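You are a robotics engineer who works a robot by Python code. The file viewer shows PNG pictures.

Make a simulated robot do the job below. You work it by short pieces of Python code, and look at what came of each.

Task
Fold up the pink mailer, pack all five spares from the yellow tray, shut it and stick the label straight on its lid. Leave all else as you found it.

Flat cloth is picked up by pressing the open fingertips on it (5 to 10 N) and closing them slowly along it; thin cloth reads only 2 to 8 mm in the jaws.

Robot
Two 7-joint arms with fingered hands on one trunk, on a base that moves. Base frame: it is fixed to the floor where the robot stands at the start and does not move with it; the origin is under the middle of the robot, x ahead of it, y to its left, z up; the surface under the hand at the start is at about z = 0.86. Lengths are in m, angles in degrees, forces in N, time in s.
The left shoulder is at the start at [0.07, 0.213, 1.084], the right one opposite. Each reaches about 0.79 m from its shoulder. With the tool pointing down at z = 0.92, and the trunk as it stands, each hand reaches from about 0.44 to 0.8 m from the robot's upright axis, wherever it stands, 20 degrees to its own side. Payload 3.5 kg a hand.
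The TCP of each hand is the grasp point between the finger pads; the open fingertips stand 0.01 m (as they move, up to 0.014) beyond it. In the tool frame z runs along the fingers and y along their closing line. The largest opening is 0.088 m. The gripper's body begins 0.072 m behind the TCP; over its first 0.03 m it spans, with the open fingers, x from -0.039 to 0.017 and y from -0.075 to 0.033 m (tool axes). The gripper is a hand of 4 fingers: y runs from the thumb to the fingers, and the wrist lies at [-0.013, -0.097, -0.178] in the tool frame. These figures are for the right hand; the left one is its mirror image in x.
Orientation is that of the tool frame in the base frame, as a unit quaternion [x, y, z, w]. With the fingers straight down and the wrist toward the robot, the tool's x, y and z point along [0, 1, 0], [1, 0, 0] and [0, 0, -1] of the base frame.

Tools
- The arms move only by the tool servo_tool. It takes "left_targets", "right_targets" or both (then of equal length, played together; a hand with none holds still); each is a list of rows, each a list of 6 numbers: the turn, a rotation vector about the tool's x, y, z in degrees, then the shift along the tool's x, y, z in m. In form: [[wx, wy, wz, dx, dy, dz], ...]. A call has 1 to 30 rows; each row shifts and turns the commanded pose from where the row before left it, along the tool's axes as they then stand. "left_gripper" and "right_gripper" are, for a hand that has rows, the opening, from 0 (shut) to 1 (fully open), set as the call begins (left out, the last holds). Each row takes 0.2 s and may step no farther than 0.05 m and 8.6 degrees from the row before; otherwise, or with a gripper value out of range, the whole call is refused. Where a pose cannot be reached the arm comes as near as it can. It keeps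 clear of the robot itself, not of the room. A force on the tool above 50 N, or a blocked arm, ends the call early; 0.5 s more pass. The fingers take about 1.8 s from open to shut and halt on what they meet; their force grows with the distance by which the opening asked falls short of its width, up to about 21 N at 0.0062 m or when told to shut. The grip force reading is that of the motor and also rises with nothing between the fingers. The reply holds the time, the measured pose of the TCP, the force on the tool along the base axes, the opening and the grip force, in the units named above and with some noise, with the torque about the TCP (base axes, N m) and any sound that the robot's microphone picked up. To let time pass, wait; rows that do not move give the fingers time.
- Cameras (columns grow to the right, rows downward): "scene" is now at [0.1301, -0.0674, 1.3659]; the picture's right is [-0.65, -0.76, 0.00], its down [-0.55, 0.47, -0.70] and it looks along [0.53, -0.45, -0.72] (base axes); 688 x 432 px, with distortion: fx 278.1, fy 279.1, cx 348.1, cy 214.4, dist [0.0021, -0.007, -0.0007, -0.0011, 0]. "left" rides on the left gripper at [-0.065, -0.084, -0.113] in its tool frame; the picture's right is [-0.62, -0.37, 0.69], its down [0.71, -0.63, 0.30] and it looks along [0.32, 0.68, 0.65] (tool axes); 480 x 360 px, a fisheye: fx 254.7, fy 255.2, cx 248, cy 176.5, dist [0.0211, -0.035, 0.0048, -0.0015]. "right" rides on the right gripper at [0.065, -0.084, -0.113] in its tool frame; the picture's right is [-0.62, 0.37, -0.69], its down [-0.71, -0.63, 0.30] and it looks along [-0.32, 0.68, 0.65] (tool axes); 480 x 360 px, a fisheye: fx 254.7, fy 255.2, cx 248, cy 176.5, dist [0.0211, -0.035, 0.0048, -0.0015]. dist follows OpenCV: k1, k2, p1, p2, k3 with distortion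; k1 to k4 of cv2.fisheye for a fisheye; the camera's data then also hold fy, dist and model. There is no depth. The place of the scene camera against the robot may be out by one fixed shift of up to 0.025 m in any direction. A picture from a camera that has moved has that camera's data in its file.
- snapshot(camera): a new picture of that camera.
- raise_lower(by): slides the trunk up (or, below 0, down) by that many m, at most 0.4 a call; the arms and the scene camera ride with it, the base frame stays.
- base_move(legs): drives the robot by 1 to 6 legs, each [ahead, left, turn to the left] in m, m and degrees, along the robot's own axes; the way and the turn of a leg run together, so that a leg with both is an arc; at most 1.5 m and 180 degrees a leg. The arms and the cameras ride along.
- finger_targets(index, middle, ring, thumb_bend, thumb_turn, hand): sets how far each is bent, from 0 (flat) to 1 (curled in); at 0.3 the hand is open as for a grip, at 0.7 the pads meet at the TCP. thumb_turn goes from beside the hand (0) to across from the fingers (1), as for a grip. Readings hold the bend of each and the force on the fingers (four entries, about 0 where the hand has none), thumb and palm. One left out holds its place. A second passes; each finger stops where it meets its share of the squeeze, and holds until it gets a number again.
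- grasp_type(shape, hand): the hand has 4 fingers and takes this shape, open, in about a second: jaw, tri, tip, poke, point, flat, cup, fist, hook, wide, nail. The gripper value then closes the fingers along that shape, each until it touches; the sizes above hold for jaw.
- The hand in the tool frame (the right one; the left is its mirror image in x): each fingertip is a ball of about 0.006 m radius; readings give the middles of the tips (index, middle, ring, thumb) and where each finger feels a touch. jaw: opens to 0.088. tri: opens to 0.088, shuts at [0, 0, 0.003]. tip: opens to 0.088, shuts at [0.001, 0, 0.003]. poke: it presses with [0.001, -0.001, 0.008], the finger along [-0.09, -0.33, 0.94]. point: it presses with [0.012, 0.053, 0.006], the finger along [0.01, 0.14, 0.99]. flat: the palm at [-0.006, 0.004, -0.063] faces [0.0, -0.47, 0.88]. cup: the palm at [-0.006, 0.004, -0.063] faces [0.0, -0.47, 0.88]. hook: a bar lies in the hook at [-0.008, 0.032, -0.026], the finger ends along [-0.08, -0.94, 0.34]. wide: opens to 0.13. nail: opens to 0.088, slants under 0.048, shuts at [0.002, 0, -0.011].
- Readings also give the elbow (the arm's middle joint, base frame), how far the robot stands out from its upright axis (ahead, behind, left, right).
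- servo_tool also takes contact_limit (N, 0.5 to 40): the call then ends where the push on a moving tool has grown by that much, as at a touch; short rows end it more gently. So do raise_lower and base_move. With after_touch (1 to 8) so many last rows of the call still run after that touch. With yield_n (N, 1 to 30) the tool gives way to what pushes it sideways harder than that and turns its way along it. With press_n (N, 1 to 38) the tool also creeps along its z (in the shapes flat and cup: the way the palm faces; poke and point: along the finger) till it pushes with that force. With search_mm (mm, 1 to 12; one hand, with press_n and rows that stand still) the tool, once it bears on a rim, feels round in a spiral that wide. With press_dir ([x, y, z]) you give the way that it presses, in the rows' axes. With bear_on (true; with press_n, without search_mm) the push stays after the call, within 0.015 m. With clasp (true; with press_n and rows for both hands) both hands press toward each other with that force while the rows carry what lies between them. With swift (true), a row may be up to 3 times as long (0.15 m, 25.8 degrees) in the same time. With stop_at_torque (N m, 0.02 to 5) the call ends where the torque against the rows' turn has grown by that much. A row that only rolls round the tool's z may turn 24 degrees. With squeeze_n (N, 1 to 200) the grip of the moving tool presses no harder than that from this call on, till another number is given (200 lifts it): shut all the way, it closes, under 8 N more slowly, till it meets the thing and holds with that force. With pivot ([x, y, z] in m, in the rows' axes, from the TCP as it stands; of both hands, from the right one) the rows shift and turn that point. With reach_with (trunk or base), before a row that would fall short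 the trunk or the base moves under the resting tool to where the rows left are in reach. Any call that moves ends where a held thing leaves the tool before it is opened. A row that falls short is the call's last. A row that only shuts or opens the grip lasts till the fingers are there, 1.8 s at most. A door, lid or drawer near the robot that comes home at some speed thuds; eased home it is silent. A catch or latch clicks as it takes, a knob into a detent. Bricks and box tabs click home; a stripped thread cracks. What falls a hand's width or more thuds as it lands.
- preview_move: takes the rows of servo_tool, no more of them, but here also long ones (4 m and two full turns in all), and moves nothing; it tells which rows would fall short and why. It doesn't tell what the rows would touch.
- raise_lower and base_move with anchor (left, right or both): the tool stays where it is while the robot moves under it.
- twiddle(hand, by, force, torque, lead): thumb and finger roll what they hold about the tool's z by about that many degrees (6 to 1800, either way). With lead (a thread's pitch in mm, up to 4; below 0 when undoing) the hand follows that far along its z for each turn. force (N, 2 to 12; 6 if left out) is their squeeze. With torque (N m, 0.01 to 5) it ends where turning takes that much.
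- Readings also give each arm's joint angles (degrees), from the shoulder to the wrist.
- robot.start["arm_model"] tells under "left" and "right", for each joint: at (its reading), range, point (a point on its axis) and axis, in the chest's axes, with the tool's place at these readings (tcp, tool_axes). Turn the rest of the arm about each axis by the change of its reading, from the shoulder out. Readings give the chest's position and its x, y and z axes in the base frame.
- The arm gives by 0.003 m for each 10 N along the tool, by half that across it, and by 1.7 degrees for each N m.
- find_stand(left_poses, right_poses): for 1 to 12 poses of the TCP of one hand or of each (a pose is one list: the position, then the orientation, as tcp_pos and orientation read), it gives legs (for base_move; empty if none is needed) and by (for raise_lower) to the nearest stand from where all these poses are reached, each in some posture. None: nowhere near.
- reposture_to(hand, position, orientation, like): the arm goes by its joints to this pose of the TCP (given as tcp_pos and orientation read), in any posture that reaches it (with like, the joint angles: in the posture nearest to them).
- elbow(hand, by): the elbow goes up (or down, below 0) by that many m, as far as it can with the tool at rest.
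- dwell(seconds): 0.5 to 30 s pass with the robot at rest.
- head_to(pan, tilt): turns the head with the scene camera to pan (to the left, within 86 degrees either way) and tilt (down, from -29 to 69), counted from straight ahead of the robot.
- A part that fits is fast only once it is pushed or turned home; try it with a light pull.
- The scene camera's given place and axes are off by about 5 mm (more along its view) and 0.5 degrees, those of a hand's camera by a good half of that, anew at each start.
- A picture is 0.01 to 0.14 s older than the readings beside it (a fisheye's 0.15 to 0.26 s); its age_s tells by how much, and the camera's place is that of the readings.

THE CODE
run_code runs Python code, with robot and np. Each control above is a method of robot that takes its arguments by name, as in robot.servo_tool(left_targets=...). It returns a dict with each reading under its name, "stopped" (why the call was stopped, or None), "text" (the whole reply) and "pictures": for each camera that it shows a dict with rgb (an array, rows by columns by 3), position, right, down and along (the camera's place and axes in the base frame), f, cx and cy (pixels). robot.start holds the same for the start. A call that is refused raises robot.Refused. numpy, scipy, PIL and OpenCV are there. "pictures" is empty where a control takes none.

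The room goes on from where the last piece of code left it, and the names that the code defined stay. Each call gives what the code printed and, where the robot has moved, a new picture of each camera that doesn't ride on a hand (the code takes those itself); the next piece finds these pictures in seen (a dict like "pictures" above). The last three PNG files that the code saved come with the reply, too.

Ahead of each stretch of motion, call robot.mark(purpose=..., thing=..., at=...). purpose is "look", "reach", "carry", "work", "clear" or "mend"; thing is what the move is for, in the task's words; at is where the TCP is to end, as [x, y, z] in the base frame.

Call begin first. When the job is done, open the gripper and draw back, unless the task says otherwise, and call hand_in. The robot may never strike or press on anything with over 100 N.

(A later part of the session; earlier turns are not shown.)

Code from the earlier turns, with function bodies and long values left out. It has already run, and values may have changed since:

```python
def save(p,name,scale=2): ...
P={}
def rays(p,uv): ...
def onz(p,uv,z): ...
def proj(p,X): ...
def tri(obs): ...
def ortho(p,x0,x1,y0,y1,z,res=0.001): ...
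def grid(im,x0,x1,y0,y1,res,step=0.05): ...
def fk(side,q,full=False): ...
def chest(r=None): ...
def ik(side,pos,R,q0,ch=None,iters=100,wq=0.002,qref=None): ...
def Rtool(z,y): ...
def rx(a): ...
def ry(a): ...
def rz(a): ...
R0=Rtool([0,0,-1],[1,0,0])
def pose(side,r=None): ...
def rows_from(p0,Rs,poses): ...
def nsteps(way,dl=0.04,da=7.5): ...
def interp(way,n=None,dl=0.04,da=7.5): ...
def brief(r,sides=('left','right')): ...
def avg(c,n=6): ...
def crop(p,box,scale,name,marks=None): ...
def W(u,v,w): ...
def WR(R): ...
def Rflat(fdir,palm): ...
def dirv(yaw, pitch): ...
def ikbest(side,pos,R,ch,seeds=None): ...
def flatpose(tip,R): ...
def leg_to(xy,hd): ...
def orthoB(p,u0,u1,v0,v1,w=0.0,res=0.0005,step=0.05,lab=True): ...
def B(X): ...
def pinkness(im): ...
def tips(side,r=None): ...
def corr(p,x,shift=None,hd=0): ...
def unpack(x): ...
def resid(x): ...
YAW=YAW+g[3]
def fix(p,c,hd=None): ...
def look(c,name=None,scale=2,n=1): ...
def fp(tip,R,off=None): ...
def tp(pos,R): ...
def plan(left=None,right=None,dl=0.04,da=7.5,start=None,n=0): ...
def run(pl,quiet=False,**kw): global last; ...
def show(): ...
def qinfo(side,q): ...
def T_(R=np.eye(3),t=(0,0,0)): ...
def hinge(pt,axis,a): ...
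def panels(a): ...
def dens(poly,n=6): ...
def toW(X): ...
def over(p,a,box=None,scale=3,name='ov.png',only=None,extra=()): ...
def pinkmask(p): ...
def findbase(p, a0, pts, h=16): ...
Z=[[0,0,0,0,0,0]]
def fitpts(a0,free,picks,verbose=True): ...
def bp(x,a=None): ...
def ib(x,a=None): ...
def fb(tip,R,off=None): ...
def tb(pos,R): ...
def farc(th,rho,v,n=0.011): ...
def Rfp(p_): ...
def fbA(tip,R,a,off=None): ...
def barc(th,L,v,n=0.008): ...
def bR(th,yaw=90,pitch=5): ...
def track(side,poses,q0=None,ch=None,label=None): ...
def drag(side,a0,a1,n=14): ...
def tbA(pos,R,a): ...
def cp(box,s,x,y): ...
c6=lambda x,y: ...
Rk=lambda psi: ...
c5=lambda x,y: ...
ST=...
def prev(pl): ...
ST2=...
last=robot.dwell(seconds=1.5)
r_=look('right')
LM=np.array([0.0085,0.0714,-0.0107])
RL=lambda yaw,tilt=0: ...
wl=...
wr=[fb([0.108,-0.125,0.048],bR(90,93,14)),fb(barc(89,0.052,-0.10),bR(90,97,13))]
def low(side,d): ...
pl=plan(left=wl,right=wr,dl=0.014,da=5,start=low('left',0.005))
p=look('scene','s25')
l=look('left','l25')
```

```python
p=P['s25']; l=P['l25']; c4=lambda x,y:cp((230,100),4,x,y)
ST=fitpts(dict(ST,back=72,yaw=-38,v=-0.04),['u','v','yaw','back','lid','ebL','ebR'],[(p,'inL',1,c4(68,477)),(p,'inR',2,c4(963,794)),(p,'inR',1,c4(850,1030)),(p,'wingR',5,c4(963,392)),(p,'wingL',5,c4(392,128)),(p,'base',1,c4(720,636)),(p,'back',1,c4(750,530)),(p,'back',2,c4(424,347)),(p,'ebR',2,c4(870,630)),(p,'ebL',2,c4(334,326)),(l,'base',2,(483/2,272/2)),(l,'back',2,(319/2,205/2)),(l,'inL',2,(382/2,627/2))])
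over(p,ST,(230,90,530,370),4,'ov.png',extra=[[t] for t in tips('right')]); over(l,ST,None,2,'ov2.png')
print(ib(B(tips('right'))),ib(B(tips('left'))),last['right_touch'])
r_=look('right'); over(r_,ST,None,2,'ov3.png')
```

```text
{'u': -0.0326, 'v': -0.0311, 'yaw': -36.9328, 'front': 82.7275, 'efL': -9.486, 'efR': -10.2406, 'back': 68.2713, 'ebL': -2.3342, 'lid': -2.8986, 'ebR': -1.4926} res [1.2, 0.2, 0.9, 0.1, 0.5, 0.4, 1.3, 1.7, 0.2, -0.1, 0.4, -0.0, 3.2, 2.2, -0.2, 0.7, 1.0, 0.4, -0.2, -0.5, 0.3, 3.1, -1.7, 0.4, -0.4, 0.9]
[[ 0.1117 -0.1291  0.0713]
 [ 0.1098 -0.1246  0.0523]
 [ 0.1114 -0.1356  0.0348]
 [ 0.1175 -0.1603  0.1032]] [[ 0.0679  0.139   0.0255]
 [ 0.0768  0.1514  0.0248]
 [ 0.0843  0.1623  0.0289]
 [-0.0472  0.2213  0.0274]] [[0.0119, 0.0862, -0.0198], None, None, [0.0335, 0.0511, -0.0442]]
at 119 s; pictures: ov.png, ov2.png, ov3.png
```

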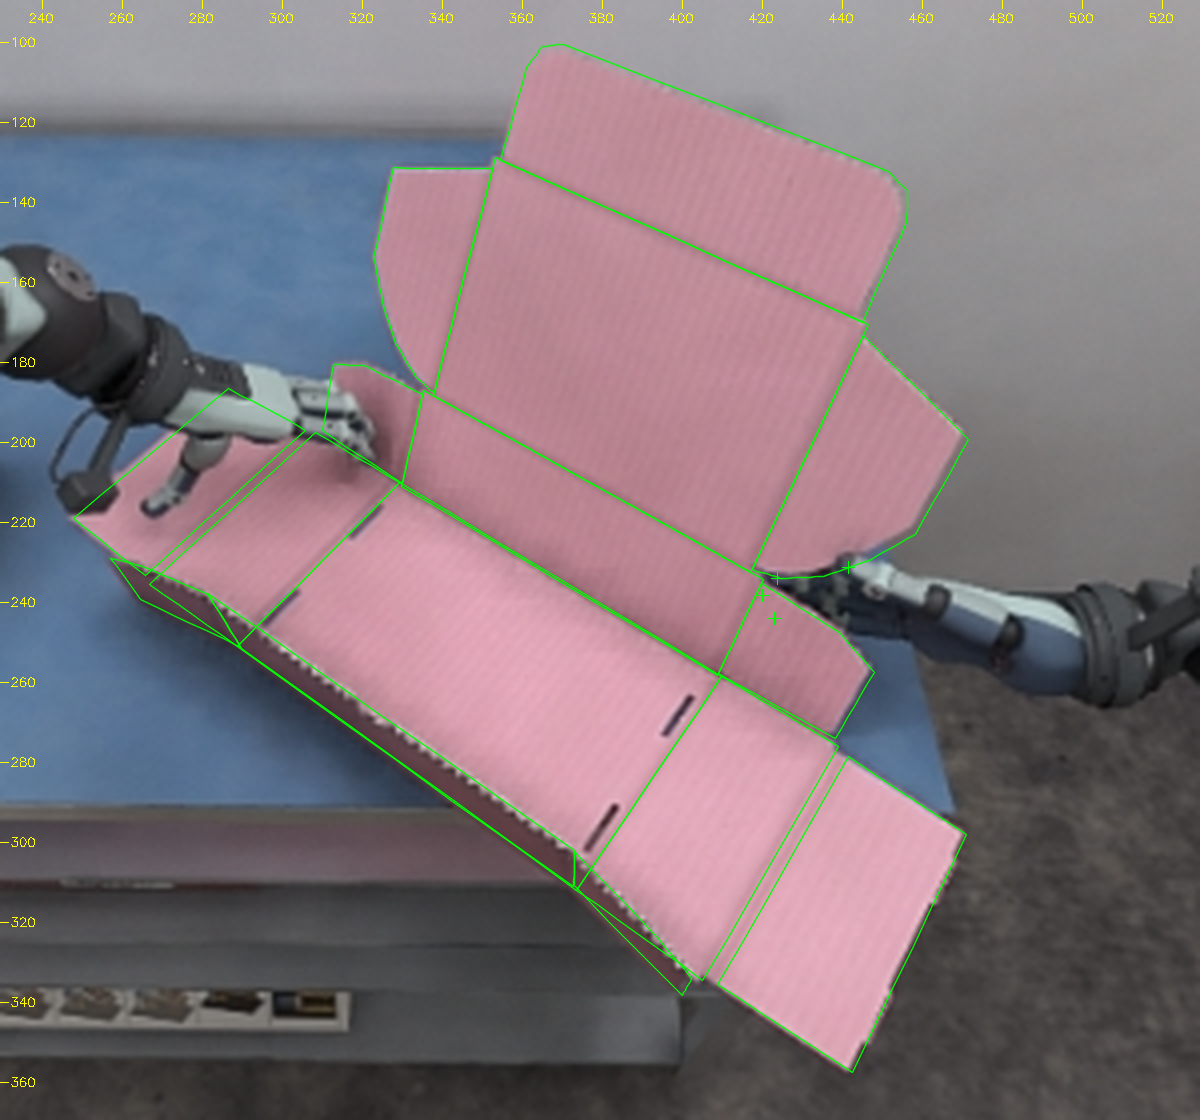

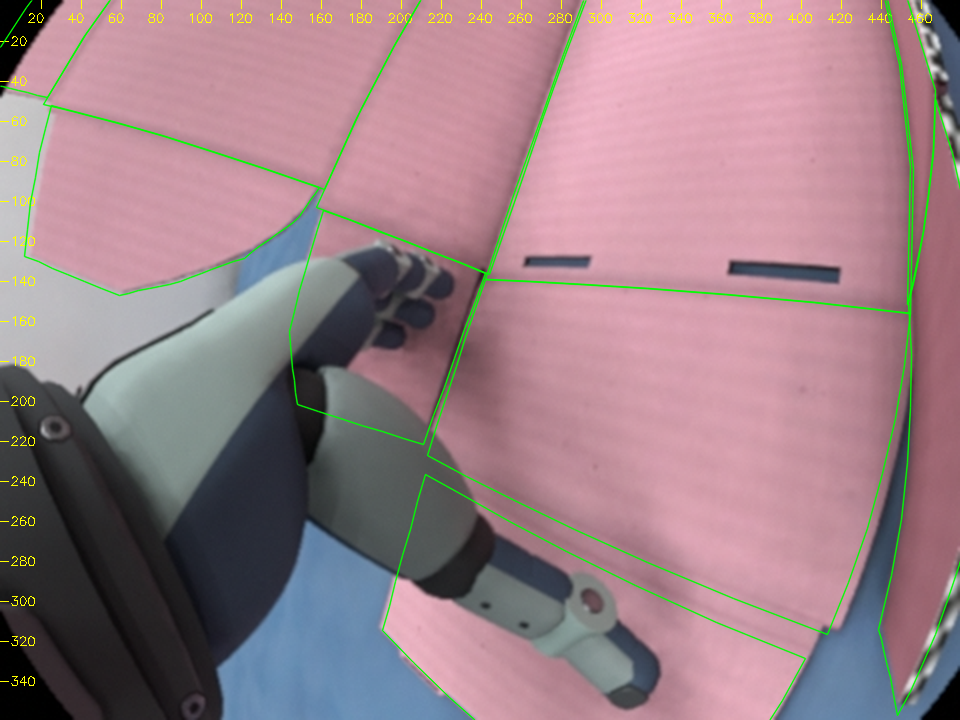

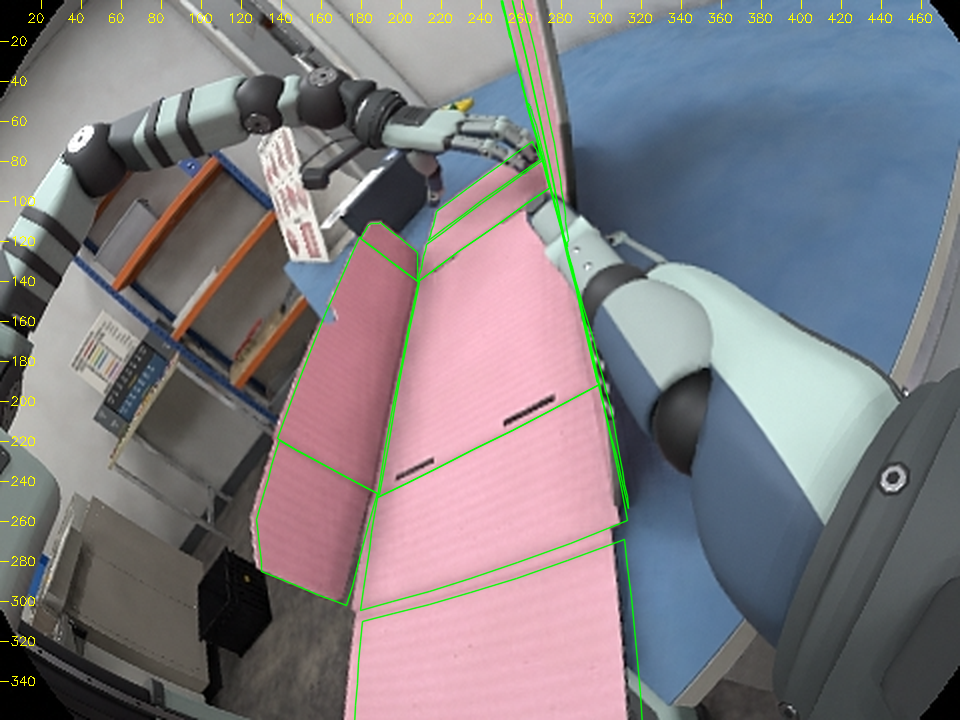

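```python
LR=np.array([0.023,0.047,-0.0007])
Rk2=RL(-25)@rx(-1.0)
wl=[fb([0.062,0.168,0.03],RL(-29),LR),fb([0.064,0.166,0.012],Rk2,LR)]
robot.mark(purpose='mend',thing='hold the left side panel of the pink mailer down',at=list(wl[-1][0]))
pl=plan(left=wl,dl=0.008,da=3,n=6)
if prev(pl):
    run(pl,left_gripper=0.63,quiet=True)
    run(dict(left_targets=Z*3),press_n=16,bear_on=True); print(ib(B(tips('left'))),last['left_bend'])
    wr=[fb([0.110,-0.113,0.052],bR(62,98,13)),fb(barc(70,0.066,-0.092),bR(68,98,11)),fb(barc(91,0.085,-0.09),bR(88,98,9))]
    pl=plan(right=wr,dl=0.009,da=6)
    robot.mark(purpose='work',thing='stand the back wall of the pink mailer upright',at=list(wr[-1][0]))
    if prev(pl):
        run(pl); print(ib(B(tips('right'))))
    p=look('scene','s26'); over(p,dict(ST,back=90),(230,90,530,370),4,'ov.png',extra=[[t] for t in tips('left')])
    l=look('left'); over(l,dict(ST,back=90),None,2,'ov2.png')
```

```text
6 rows: ['every row is in reach']
t 122.3 stopped: None
  left tcpB [0.0761 0.092  0.0083] F_B [-2.3  3.2 15.5] w 0.0792 ff [0.1, 10.3, 0.0, 0.1, 4.9, 0.1] q [105  27  38  79   6 -20 -82]
     tips [[0.0938, 0.0488, 0.0065], [0.1058, 0.0566, 0.0063], [0.1198, 0.0615, 0.0097], [0.0527, 0.135, 0.0054]]
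  right tcpB [-0.1013 -0.2307  0.0789] F_B [-0.4 -1.1  0.5] w 0.0807 ff [0.6, 0.1, 0.1, 0.0, 0.0, 0.0] q [ 94  50  18  80 -66 -54  11]
     tips [[-0.0197, -0.2028, 0.0737], [-0.0209, -0.1965, 0.0539], [-0.0263, -0.2063, 0.0364], [-0.0351, -0.231, 0.1062]]
  ! left joints allow a turn about the tool's z of: [60.0, -140.0]
[[ 0.053   0.1398  0.0065]
 [ 0.0579  0.1533  0.0063]
 [ 0.0662  0.1656  0.0097]
 [-0.0316  0.184   0.0054]] [0.33, 0.34, 0.33, 0.34, 0.97]
11 rows: ['every row is in reach']
t 125.0 stopped: None
  left tcpB [0.0771 0.0939 0.01  ] F_B [-2.5  3.5 15.4] w 0.0793 ff [1.2, 11.0, 0.1, 0.1, 3.5, 0.1] q [105  28  38  80   6 -20 -82]
     tips [[0.0951, 0.0517, 0.008], [0.109, 0.0544, 0.008], [0.1208, 0.0634, 0.0116], [0.0537, 0.1347, 0.0068]]
  right tcpB [-0.0988 -0.1872  0.1066] F_B [ 0.9 -1.6 -2.8] w 0.0807 ff [3.2, 2.9, 0.3, 0.0, 3.6, 0.0] q [100  49  16  92 -61 -45   7]
     tips [[-0.0176, -0.1631, 0.1032], [-0.0142, -0.1573, 0.0799], [-0.0219, -0.1645, 0.0648], [-0.0325, -0.1933, 0.1331]]
  ! right joints allow a turn about the tool's z of: [150.0, -30.0]
[[ 0.0913 -0.0965  0.1032]
 [ 0.0906 -0.0898  0.0799]
 [ 0.0887 -0.1001  0.0648]
 [ 0.0976 -0.1296  0.1331]]
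at 125 s; pictures: scene, s26.png, ov.png, ov2.png
```

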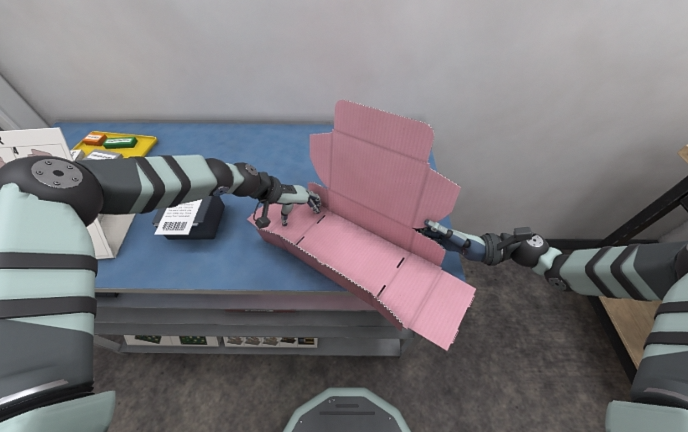

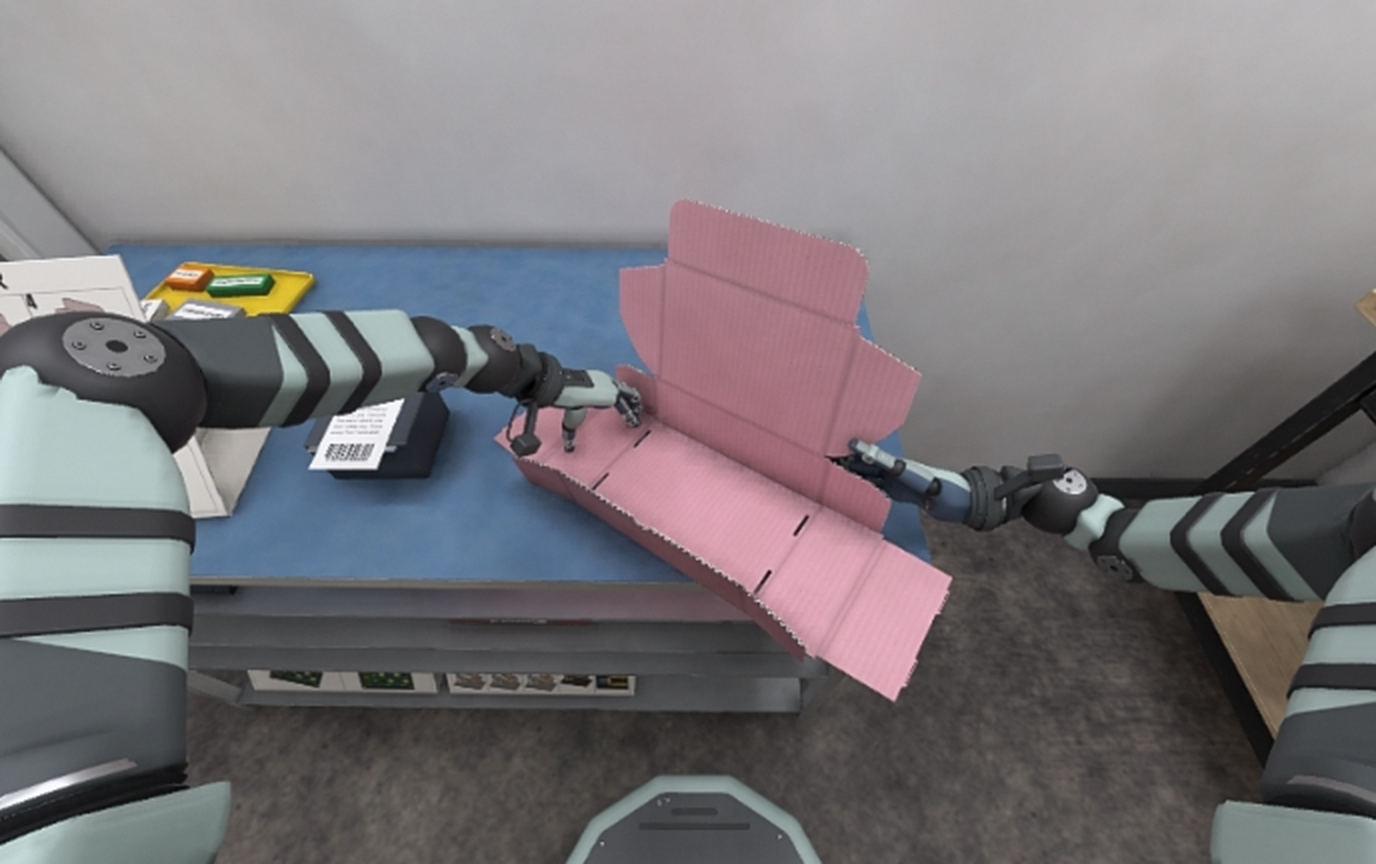

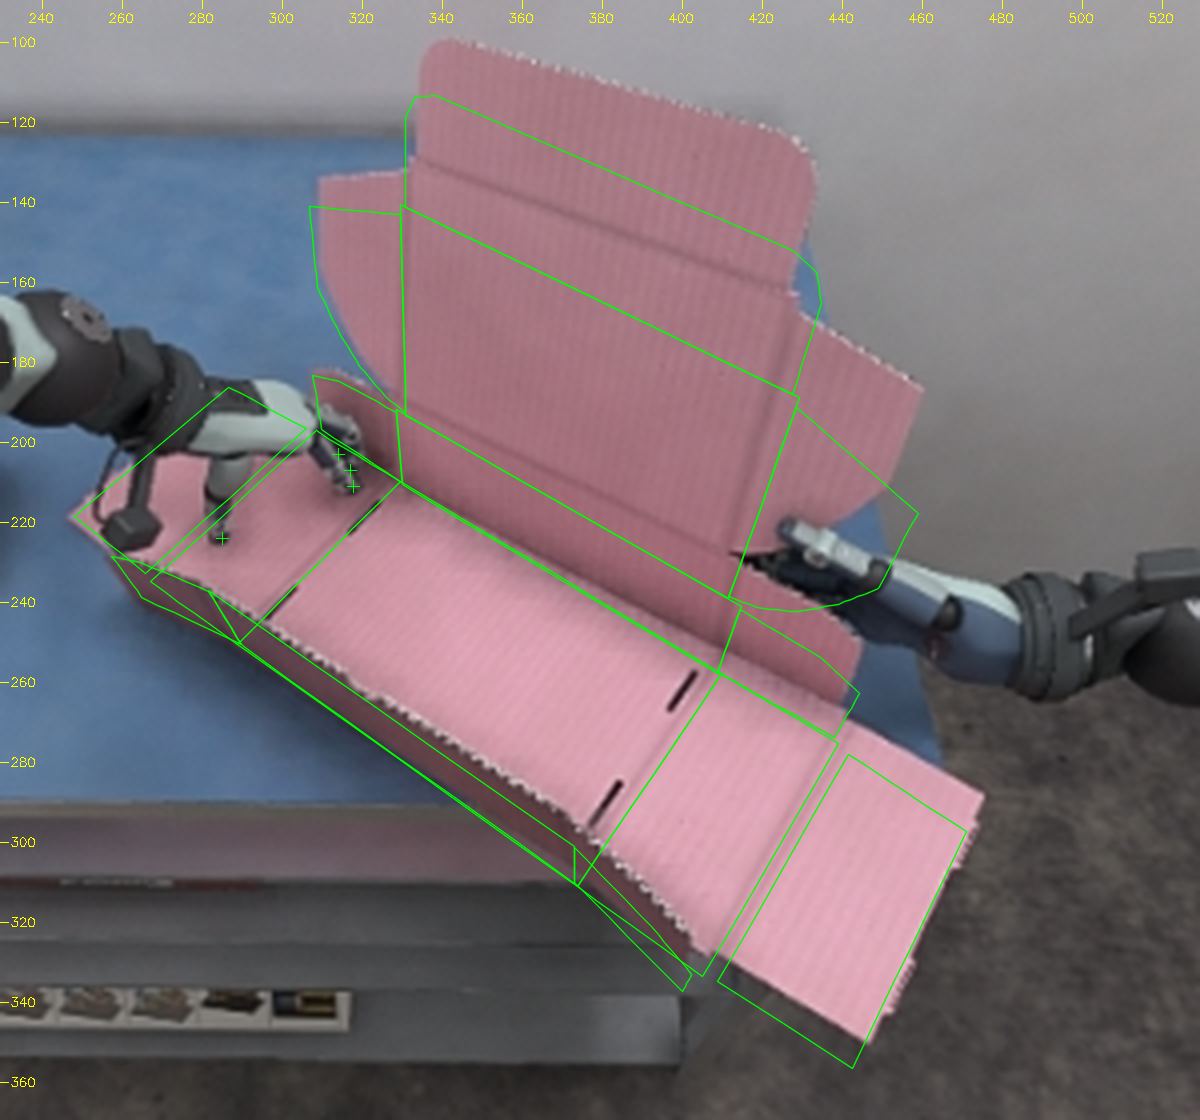

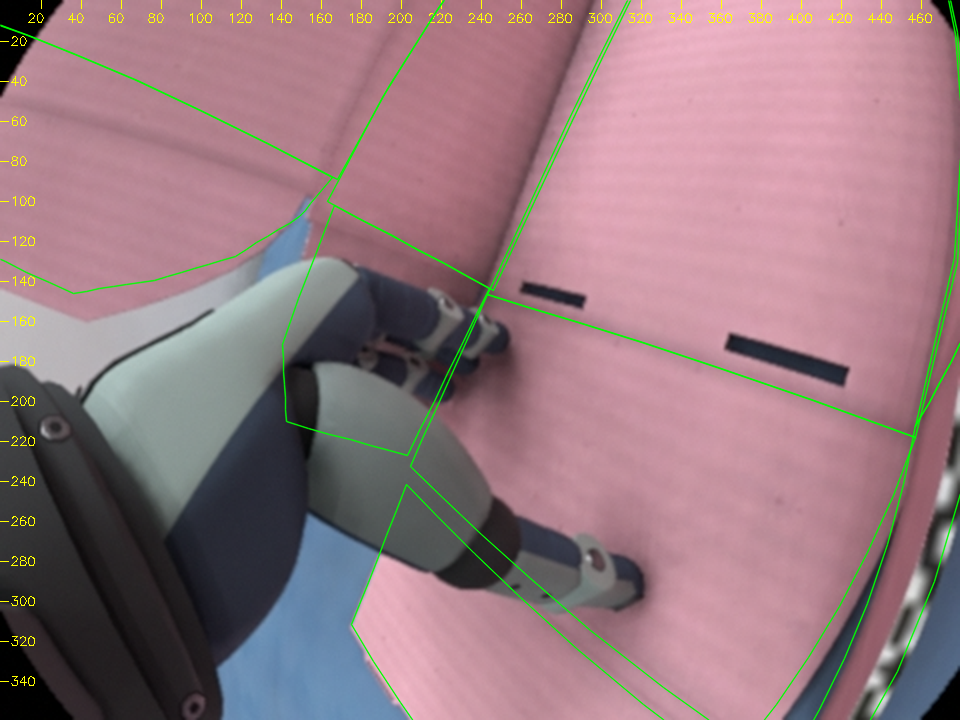

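```python
print(last['right_touch'],last['right_fingertips'],last['right_bend'])
p0,R0_=pose('right')
robot.mark(purpose='mend',thing='set the pink mailer back down on the bench',at=list(p0-[0,0,0.028]))
run(plan(right=[(p0-[0,0,0.028],R0_)],dl=0.008)); print(ib(B(tips('right'))))
p=look('scene','s27'); over(p,dict(ST,back=88),(230,90,530,370),4,'ov.png',extra=[[t] for t in tips('right')])
r_=look('right'); over(r_,dict(ST,back=88),None,2,'ov2.png')
```

```text
[[0.0103, 0.0805, -0.021], [-0.0112, 0.0895, -0.015], [-0.0274, 0.0812, -0.0165], [0.0327, 0.0508, -0.0441]] [[0.0104, 0.0811, -0.0223], [-0.0114, 0.091, -0.0187], [-0.0281, 0.0835, -0.0204], [0.0345, 0.0478, -0.0407]] [0.0, 0.0, 0.0, 0.32, 0.0]
t 126.3 stopped: None
  left tcpB [0.0765 0.092  0.0101] F_B [-1.9  3.2 18. ] w 0.0772 ff [7.3, 0.5, 0.1, 0.0, 10.8, 0.1] q [105  27  38  79   7 -21 -82]
     tips [[0.0896, 0.0591, 0.005], [0.1033, 0.0614, 0.0067], [0.1202, 0.0615, 0.0108], [0.0594, 0.1266, 0.0058]]
  right tcpB [-0.0989 -0.1926  0.0792] F_B [ -3.4 -10.8   4.4] w 0.0 ff [3.4, 4.3, 0.1, 0.0, 6.1, 0.0] q [ 92  49  20  86 -64 -45   6]
     tips [[-0.0176, -0.1687, 0.0807], [-0.0164, -0.1619, 0.0595], [-0.0218, -0.172, 0.0393], [-0.0339, -0.2002, 0.1085]]
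  ! right joints allow a turn about the tool's z of: [150.0, -30.0]
[[ 0.0947 -0.101   0.0807]
 [ 0.0916 -0.0948  0.0595]
 [ 0.0933 -0.1061  0.0393]
 [ 0.1005 -0.1359  0.1085]]
at 126 s; pictures: scene, s27.png, ov.png, ov2.png
```

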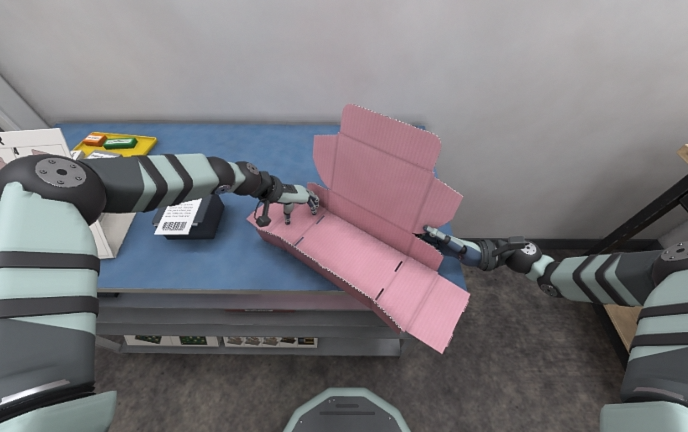

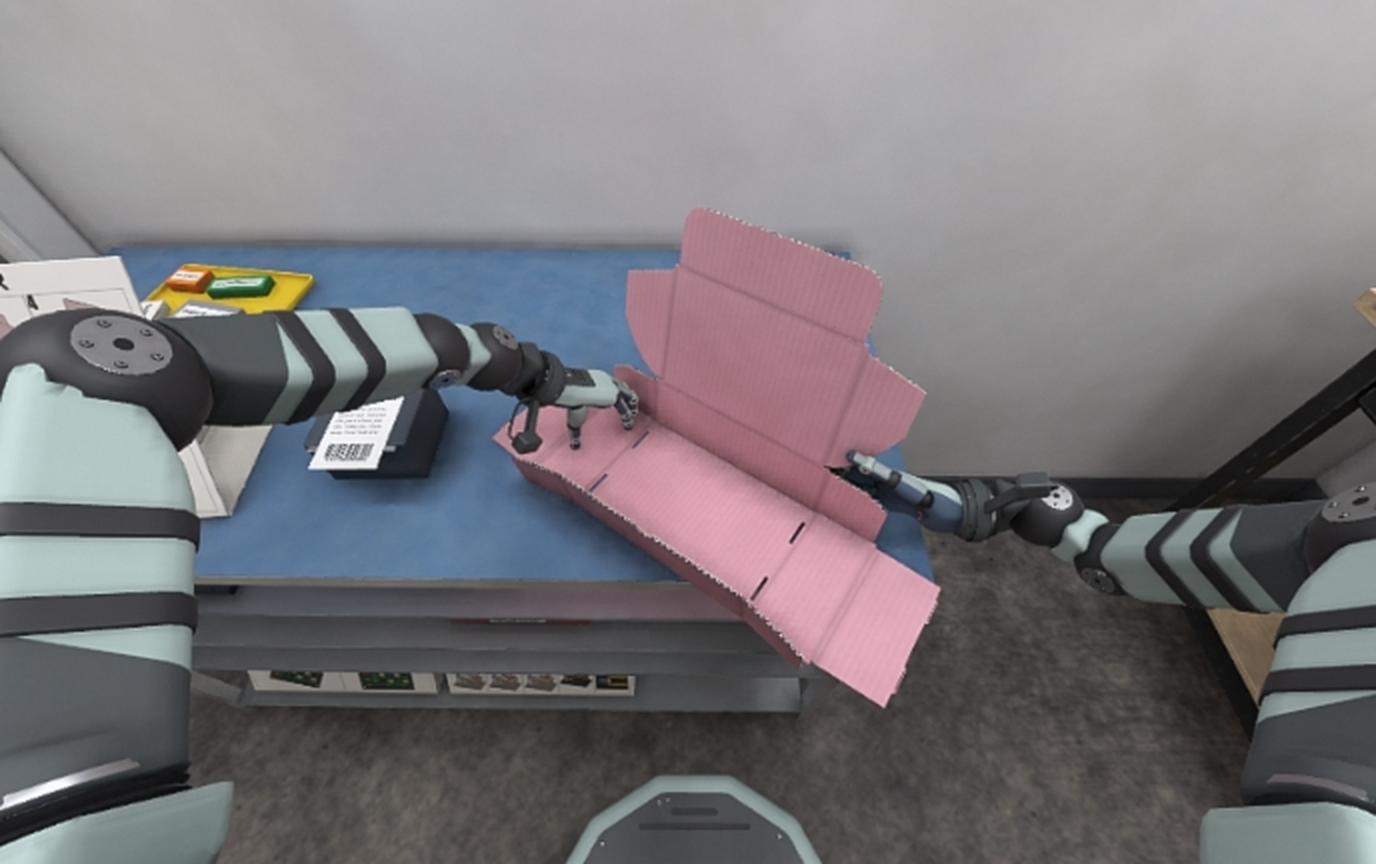

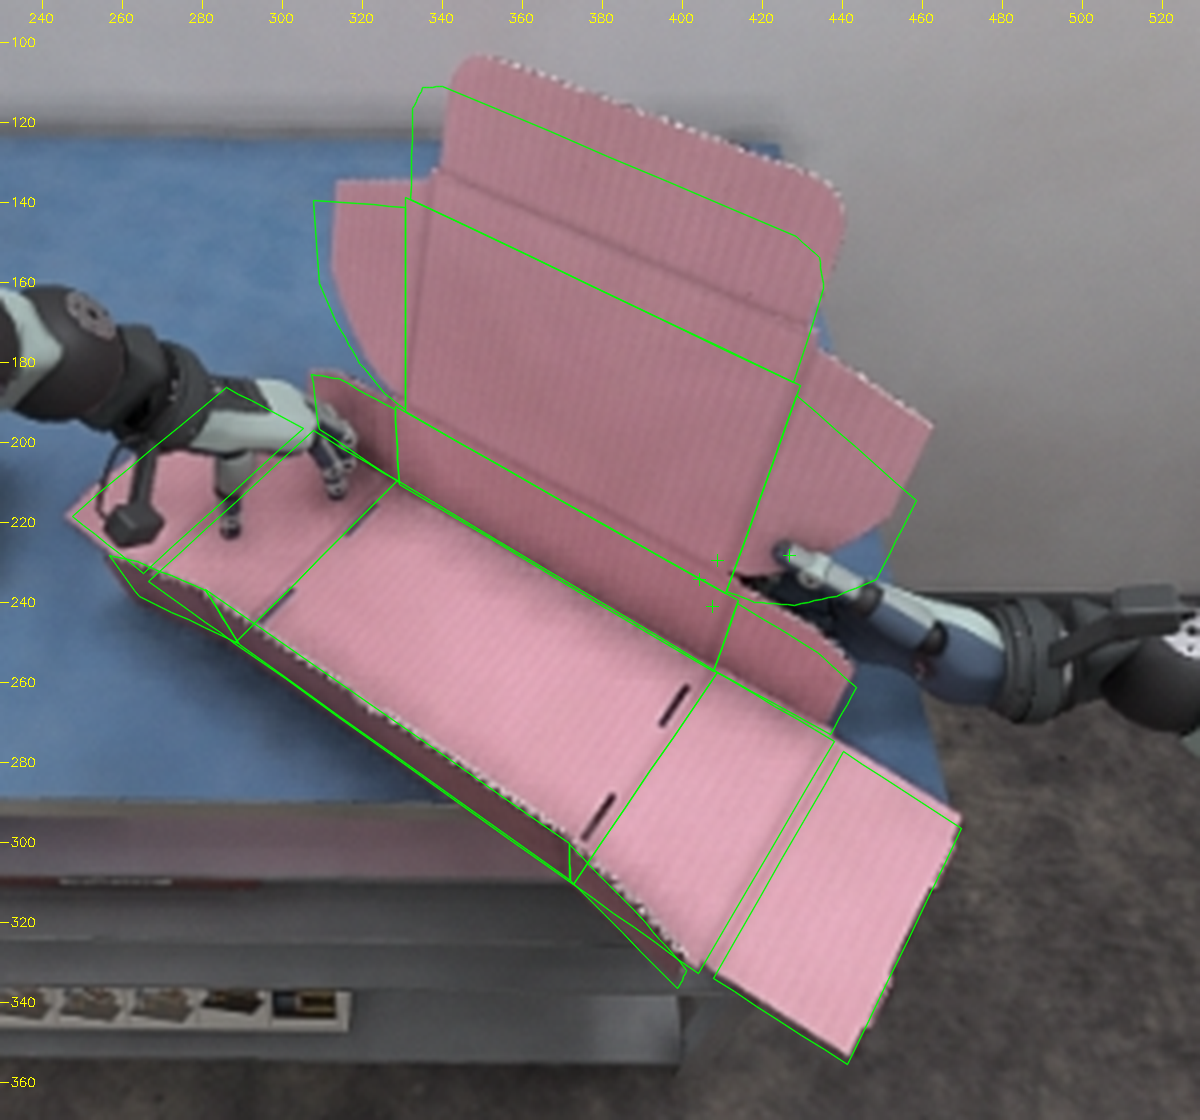

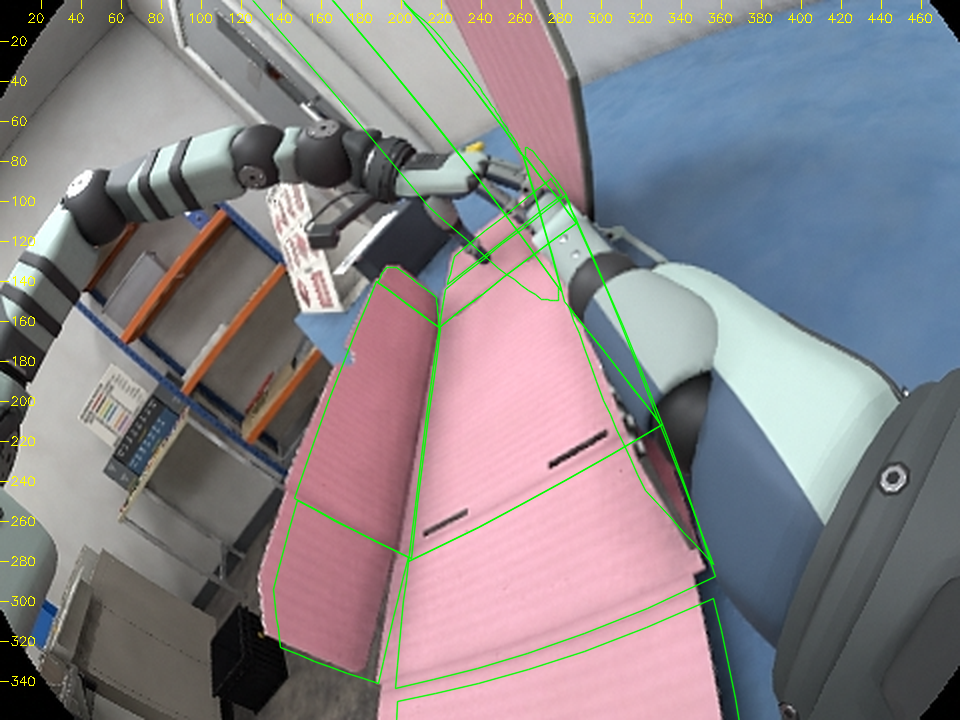

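```python
def dB(d): return rz(YAW+ST['yaw'])@np.array(d,float)
def Fb(s): return np.round(np.array(last[s+'_ft_force'])@rz(YAW+ST['yaw']),1)
p0,R0_=pose('right')
run(plan(right=[(p0+dB([0,-0.012,-0.002]),R0_)],n=2)); print(ib(B(tips('right'))),Fb('right'),Fb('left'),ib(B(tips('left'))),last['left_bend'])
p=look('scene','s28'); crop(p,(240,90,500,365),4,'a.png')
l=look('left','l28')
```

```text
t 127.2 stopped: None
  left tcpB [0.0781 0.0894 0.0082] F_B [ 1.  -3.4 14. ] w 0.0793 ff [0.0, 3.6, 0.1, 0.0, 10.1, 0.0] q [105  27  38  79   7 -21 -82]
     tips [[0.0961, 0.0475, 0.0048], [0.1066, 0.054, 0.0061], [0.1217, 0.0587, 0.0089], [0.0582, 0.1276, 0.004]]
  right tcpB [-0.1049 -0.1988  0.0763] F_B [ 3.  -0.  -0.3] w 0.0 ff [3.8, 2.8, 0.1, 0.0, 3.8, 0.0] q [ 92  49  20  86 -64 -47   6]
     tips [[-0.0227, -0.1737, 0.0713], [-0.0221, -0.167, 0.0524], [-0.0287, -0.1765, 0.0356], [-0.0385, -0.2038, 0.0991]]
  ! right joints allow a turn about the tool's z of: [150.0, -30.0]
[[ 0.0936 -0.108   0.0713]
 [ 0.0901 -0.1023  0.0524]
 [ 0.0905 -0.1139  0.0356]
 [ 0.099  -0.1416  0.0991]] [ 2.4  1.8 -0.3] [ 2.8 -2.1 14. ] [[ 0.0556  0.1401  0.0048]
 [ 0.0602  0.1517  0.0061]
 [ 0.0693  0.1645  0.0089]
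 [-0.0228  0.1814  0.004 ]] [0.33, 0.34, 0.33, 0.35, 0.98]
at 127 s; pictures: scene, s28.png, a.png, l28.png
```

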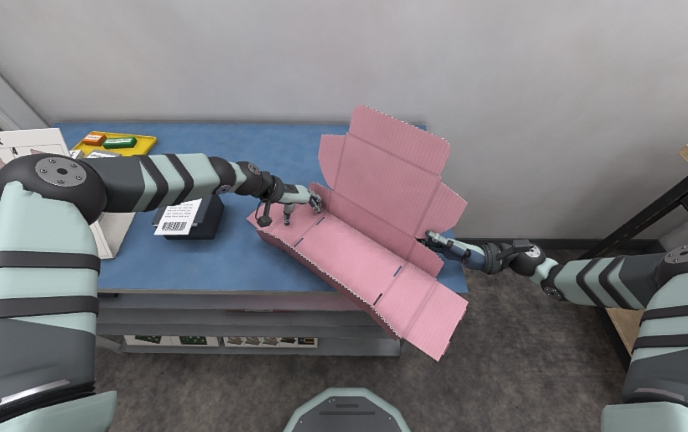

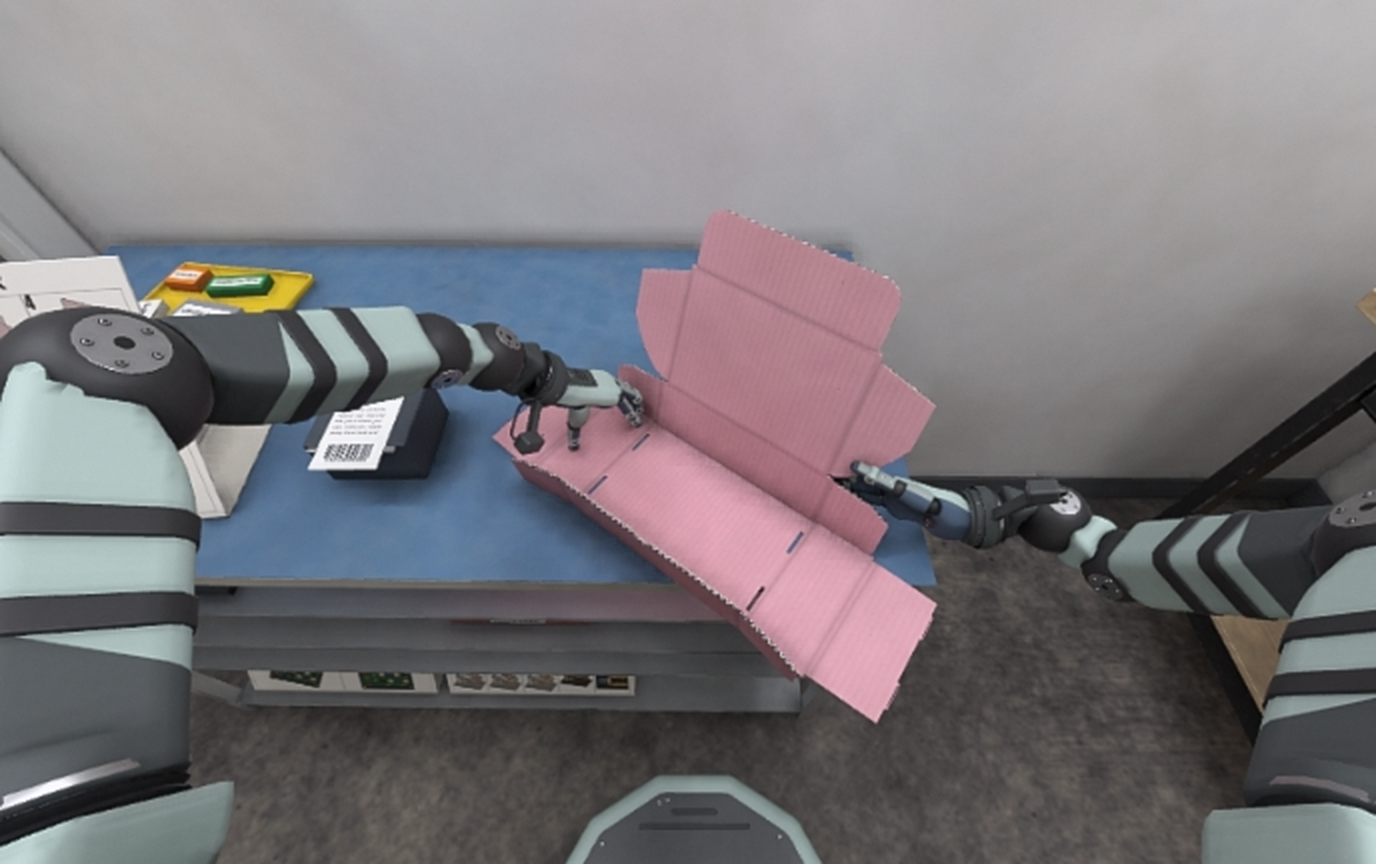

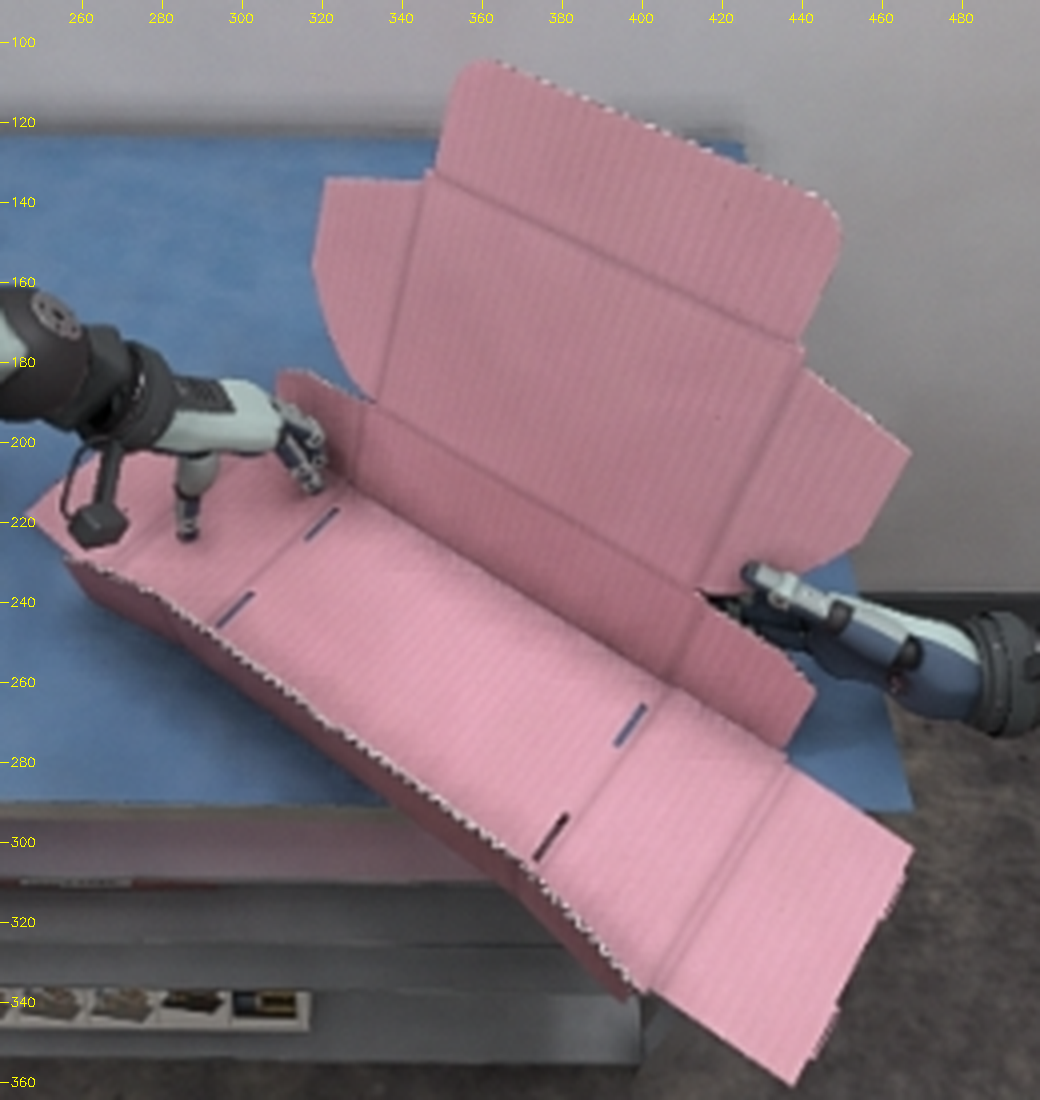

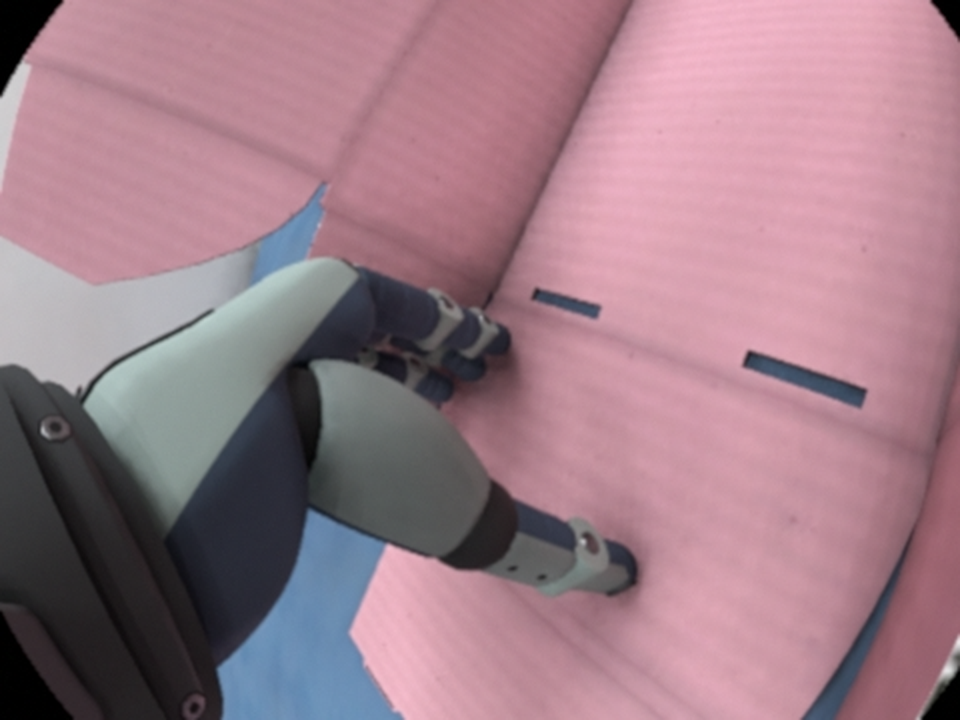

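```python
last=robot.finger_targets(thumb_turn=0.35,hand='right'); show(); print(last['right_fingertips'],last['right_bend'],Fb('right'))
p=look('scene','s29'); crop(p,(240,90,500,365),4,'a.png')
l=look('left','l29')
```

```text
t 128.3 stopped: None
  left tcpB [0.0775 0.0901 0.0097] F_B [ 0.5 -2.1 14.7] w 0.0772 ff [0.0, 5.0, 0.1, 0.1, 10.2, 0.0] q [105  27  38  79   7 -21 -82]
     tips [[0.0954, 0.0481, 0.0064], [0.106, 0.0546, 0.0077], [0.121, 0.0593, 0.0106], [0.0579, 0.1294, 0.0066]]
  right tcpB [-0.1055 -0.1988  0.0765] F_B [3.8 0.4 0.6] w 0.0283 ff [3.8, 3.9, 0.0, 0.1, 4.6, 0.0] q [ 92  49  19  86 -64 -47   6]
     tips [[-0.0246, -0.173, 0.0723], [-0.0252, -0.1659, 0.0535], [-0.0294, -0.1766, 0.0357], [-0.0408, -0.2038, 0.0991]]
[[0.0088, 0.0819, -0.0212], [-0.0091, 0.0882, -0.0145], [-0.0283, 0.082, -0.021], [0.03, 0.0479, -0.0392]] [0.0, 0.0, 0.0, 0.7, 0.0] [2.8 2.6 0.6]
at 128 s; pictures: scene, s29.png, a.png, l29.png
```

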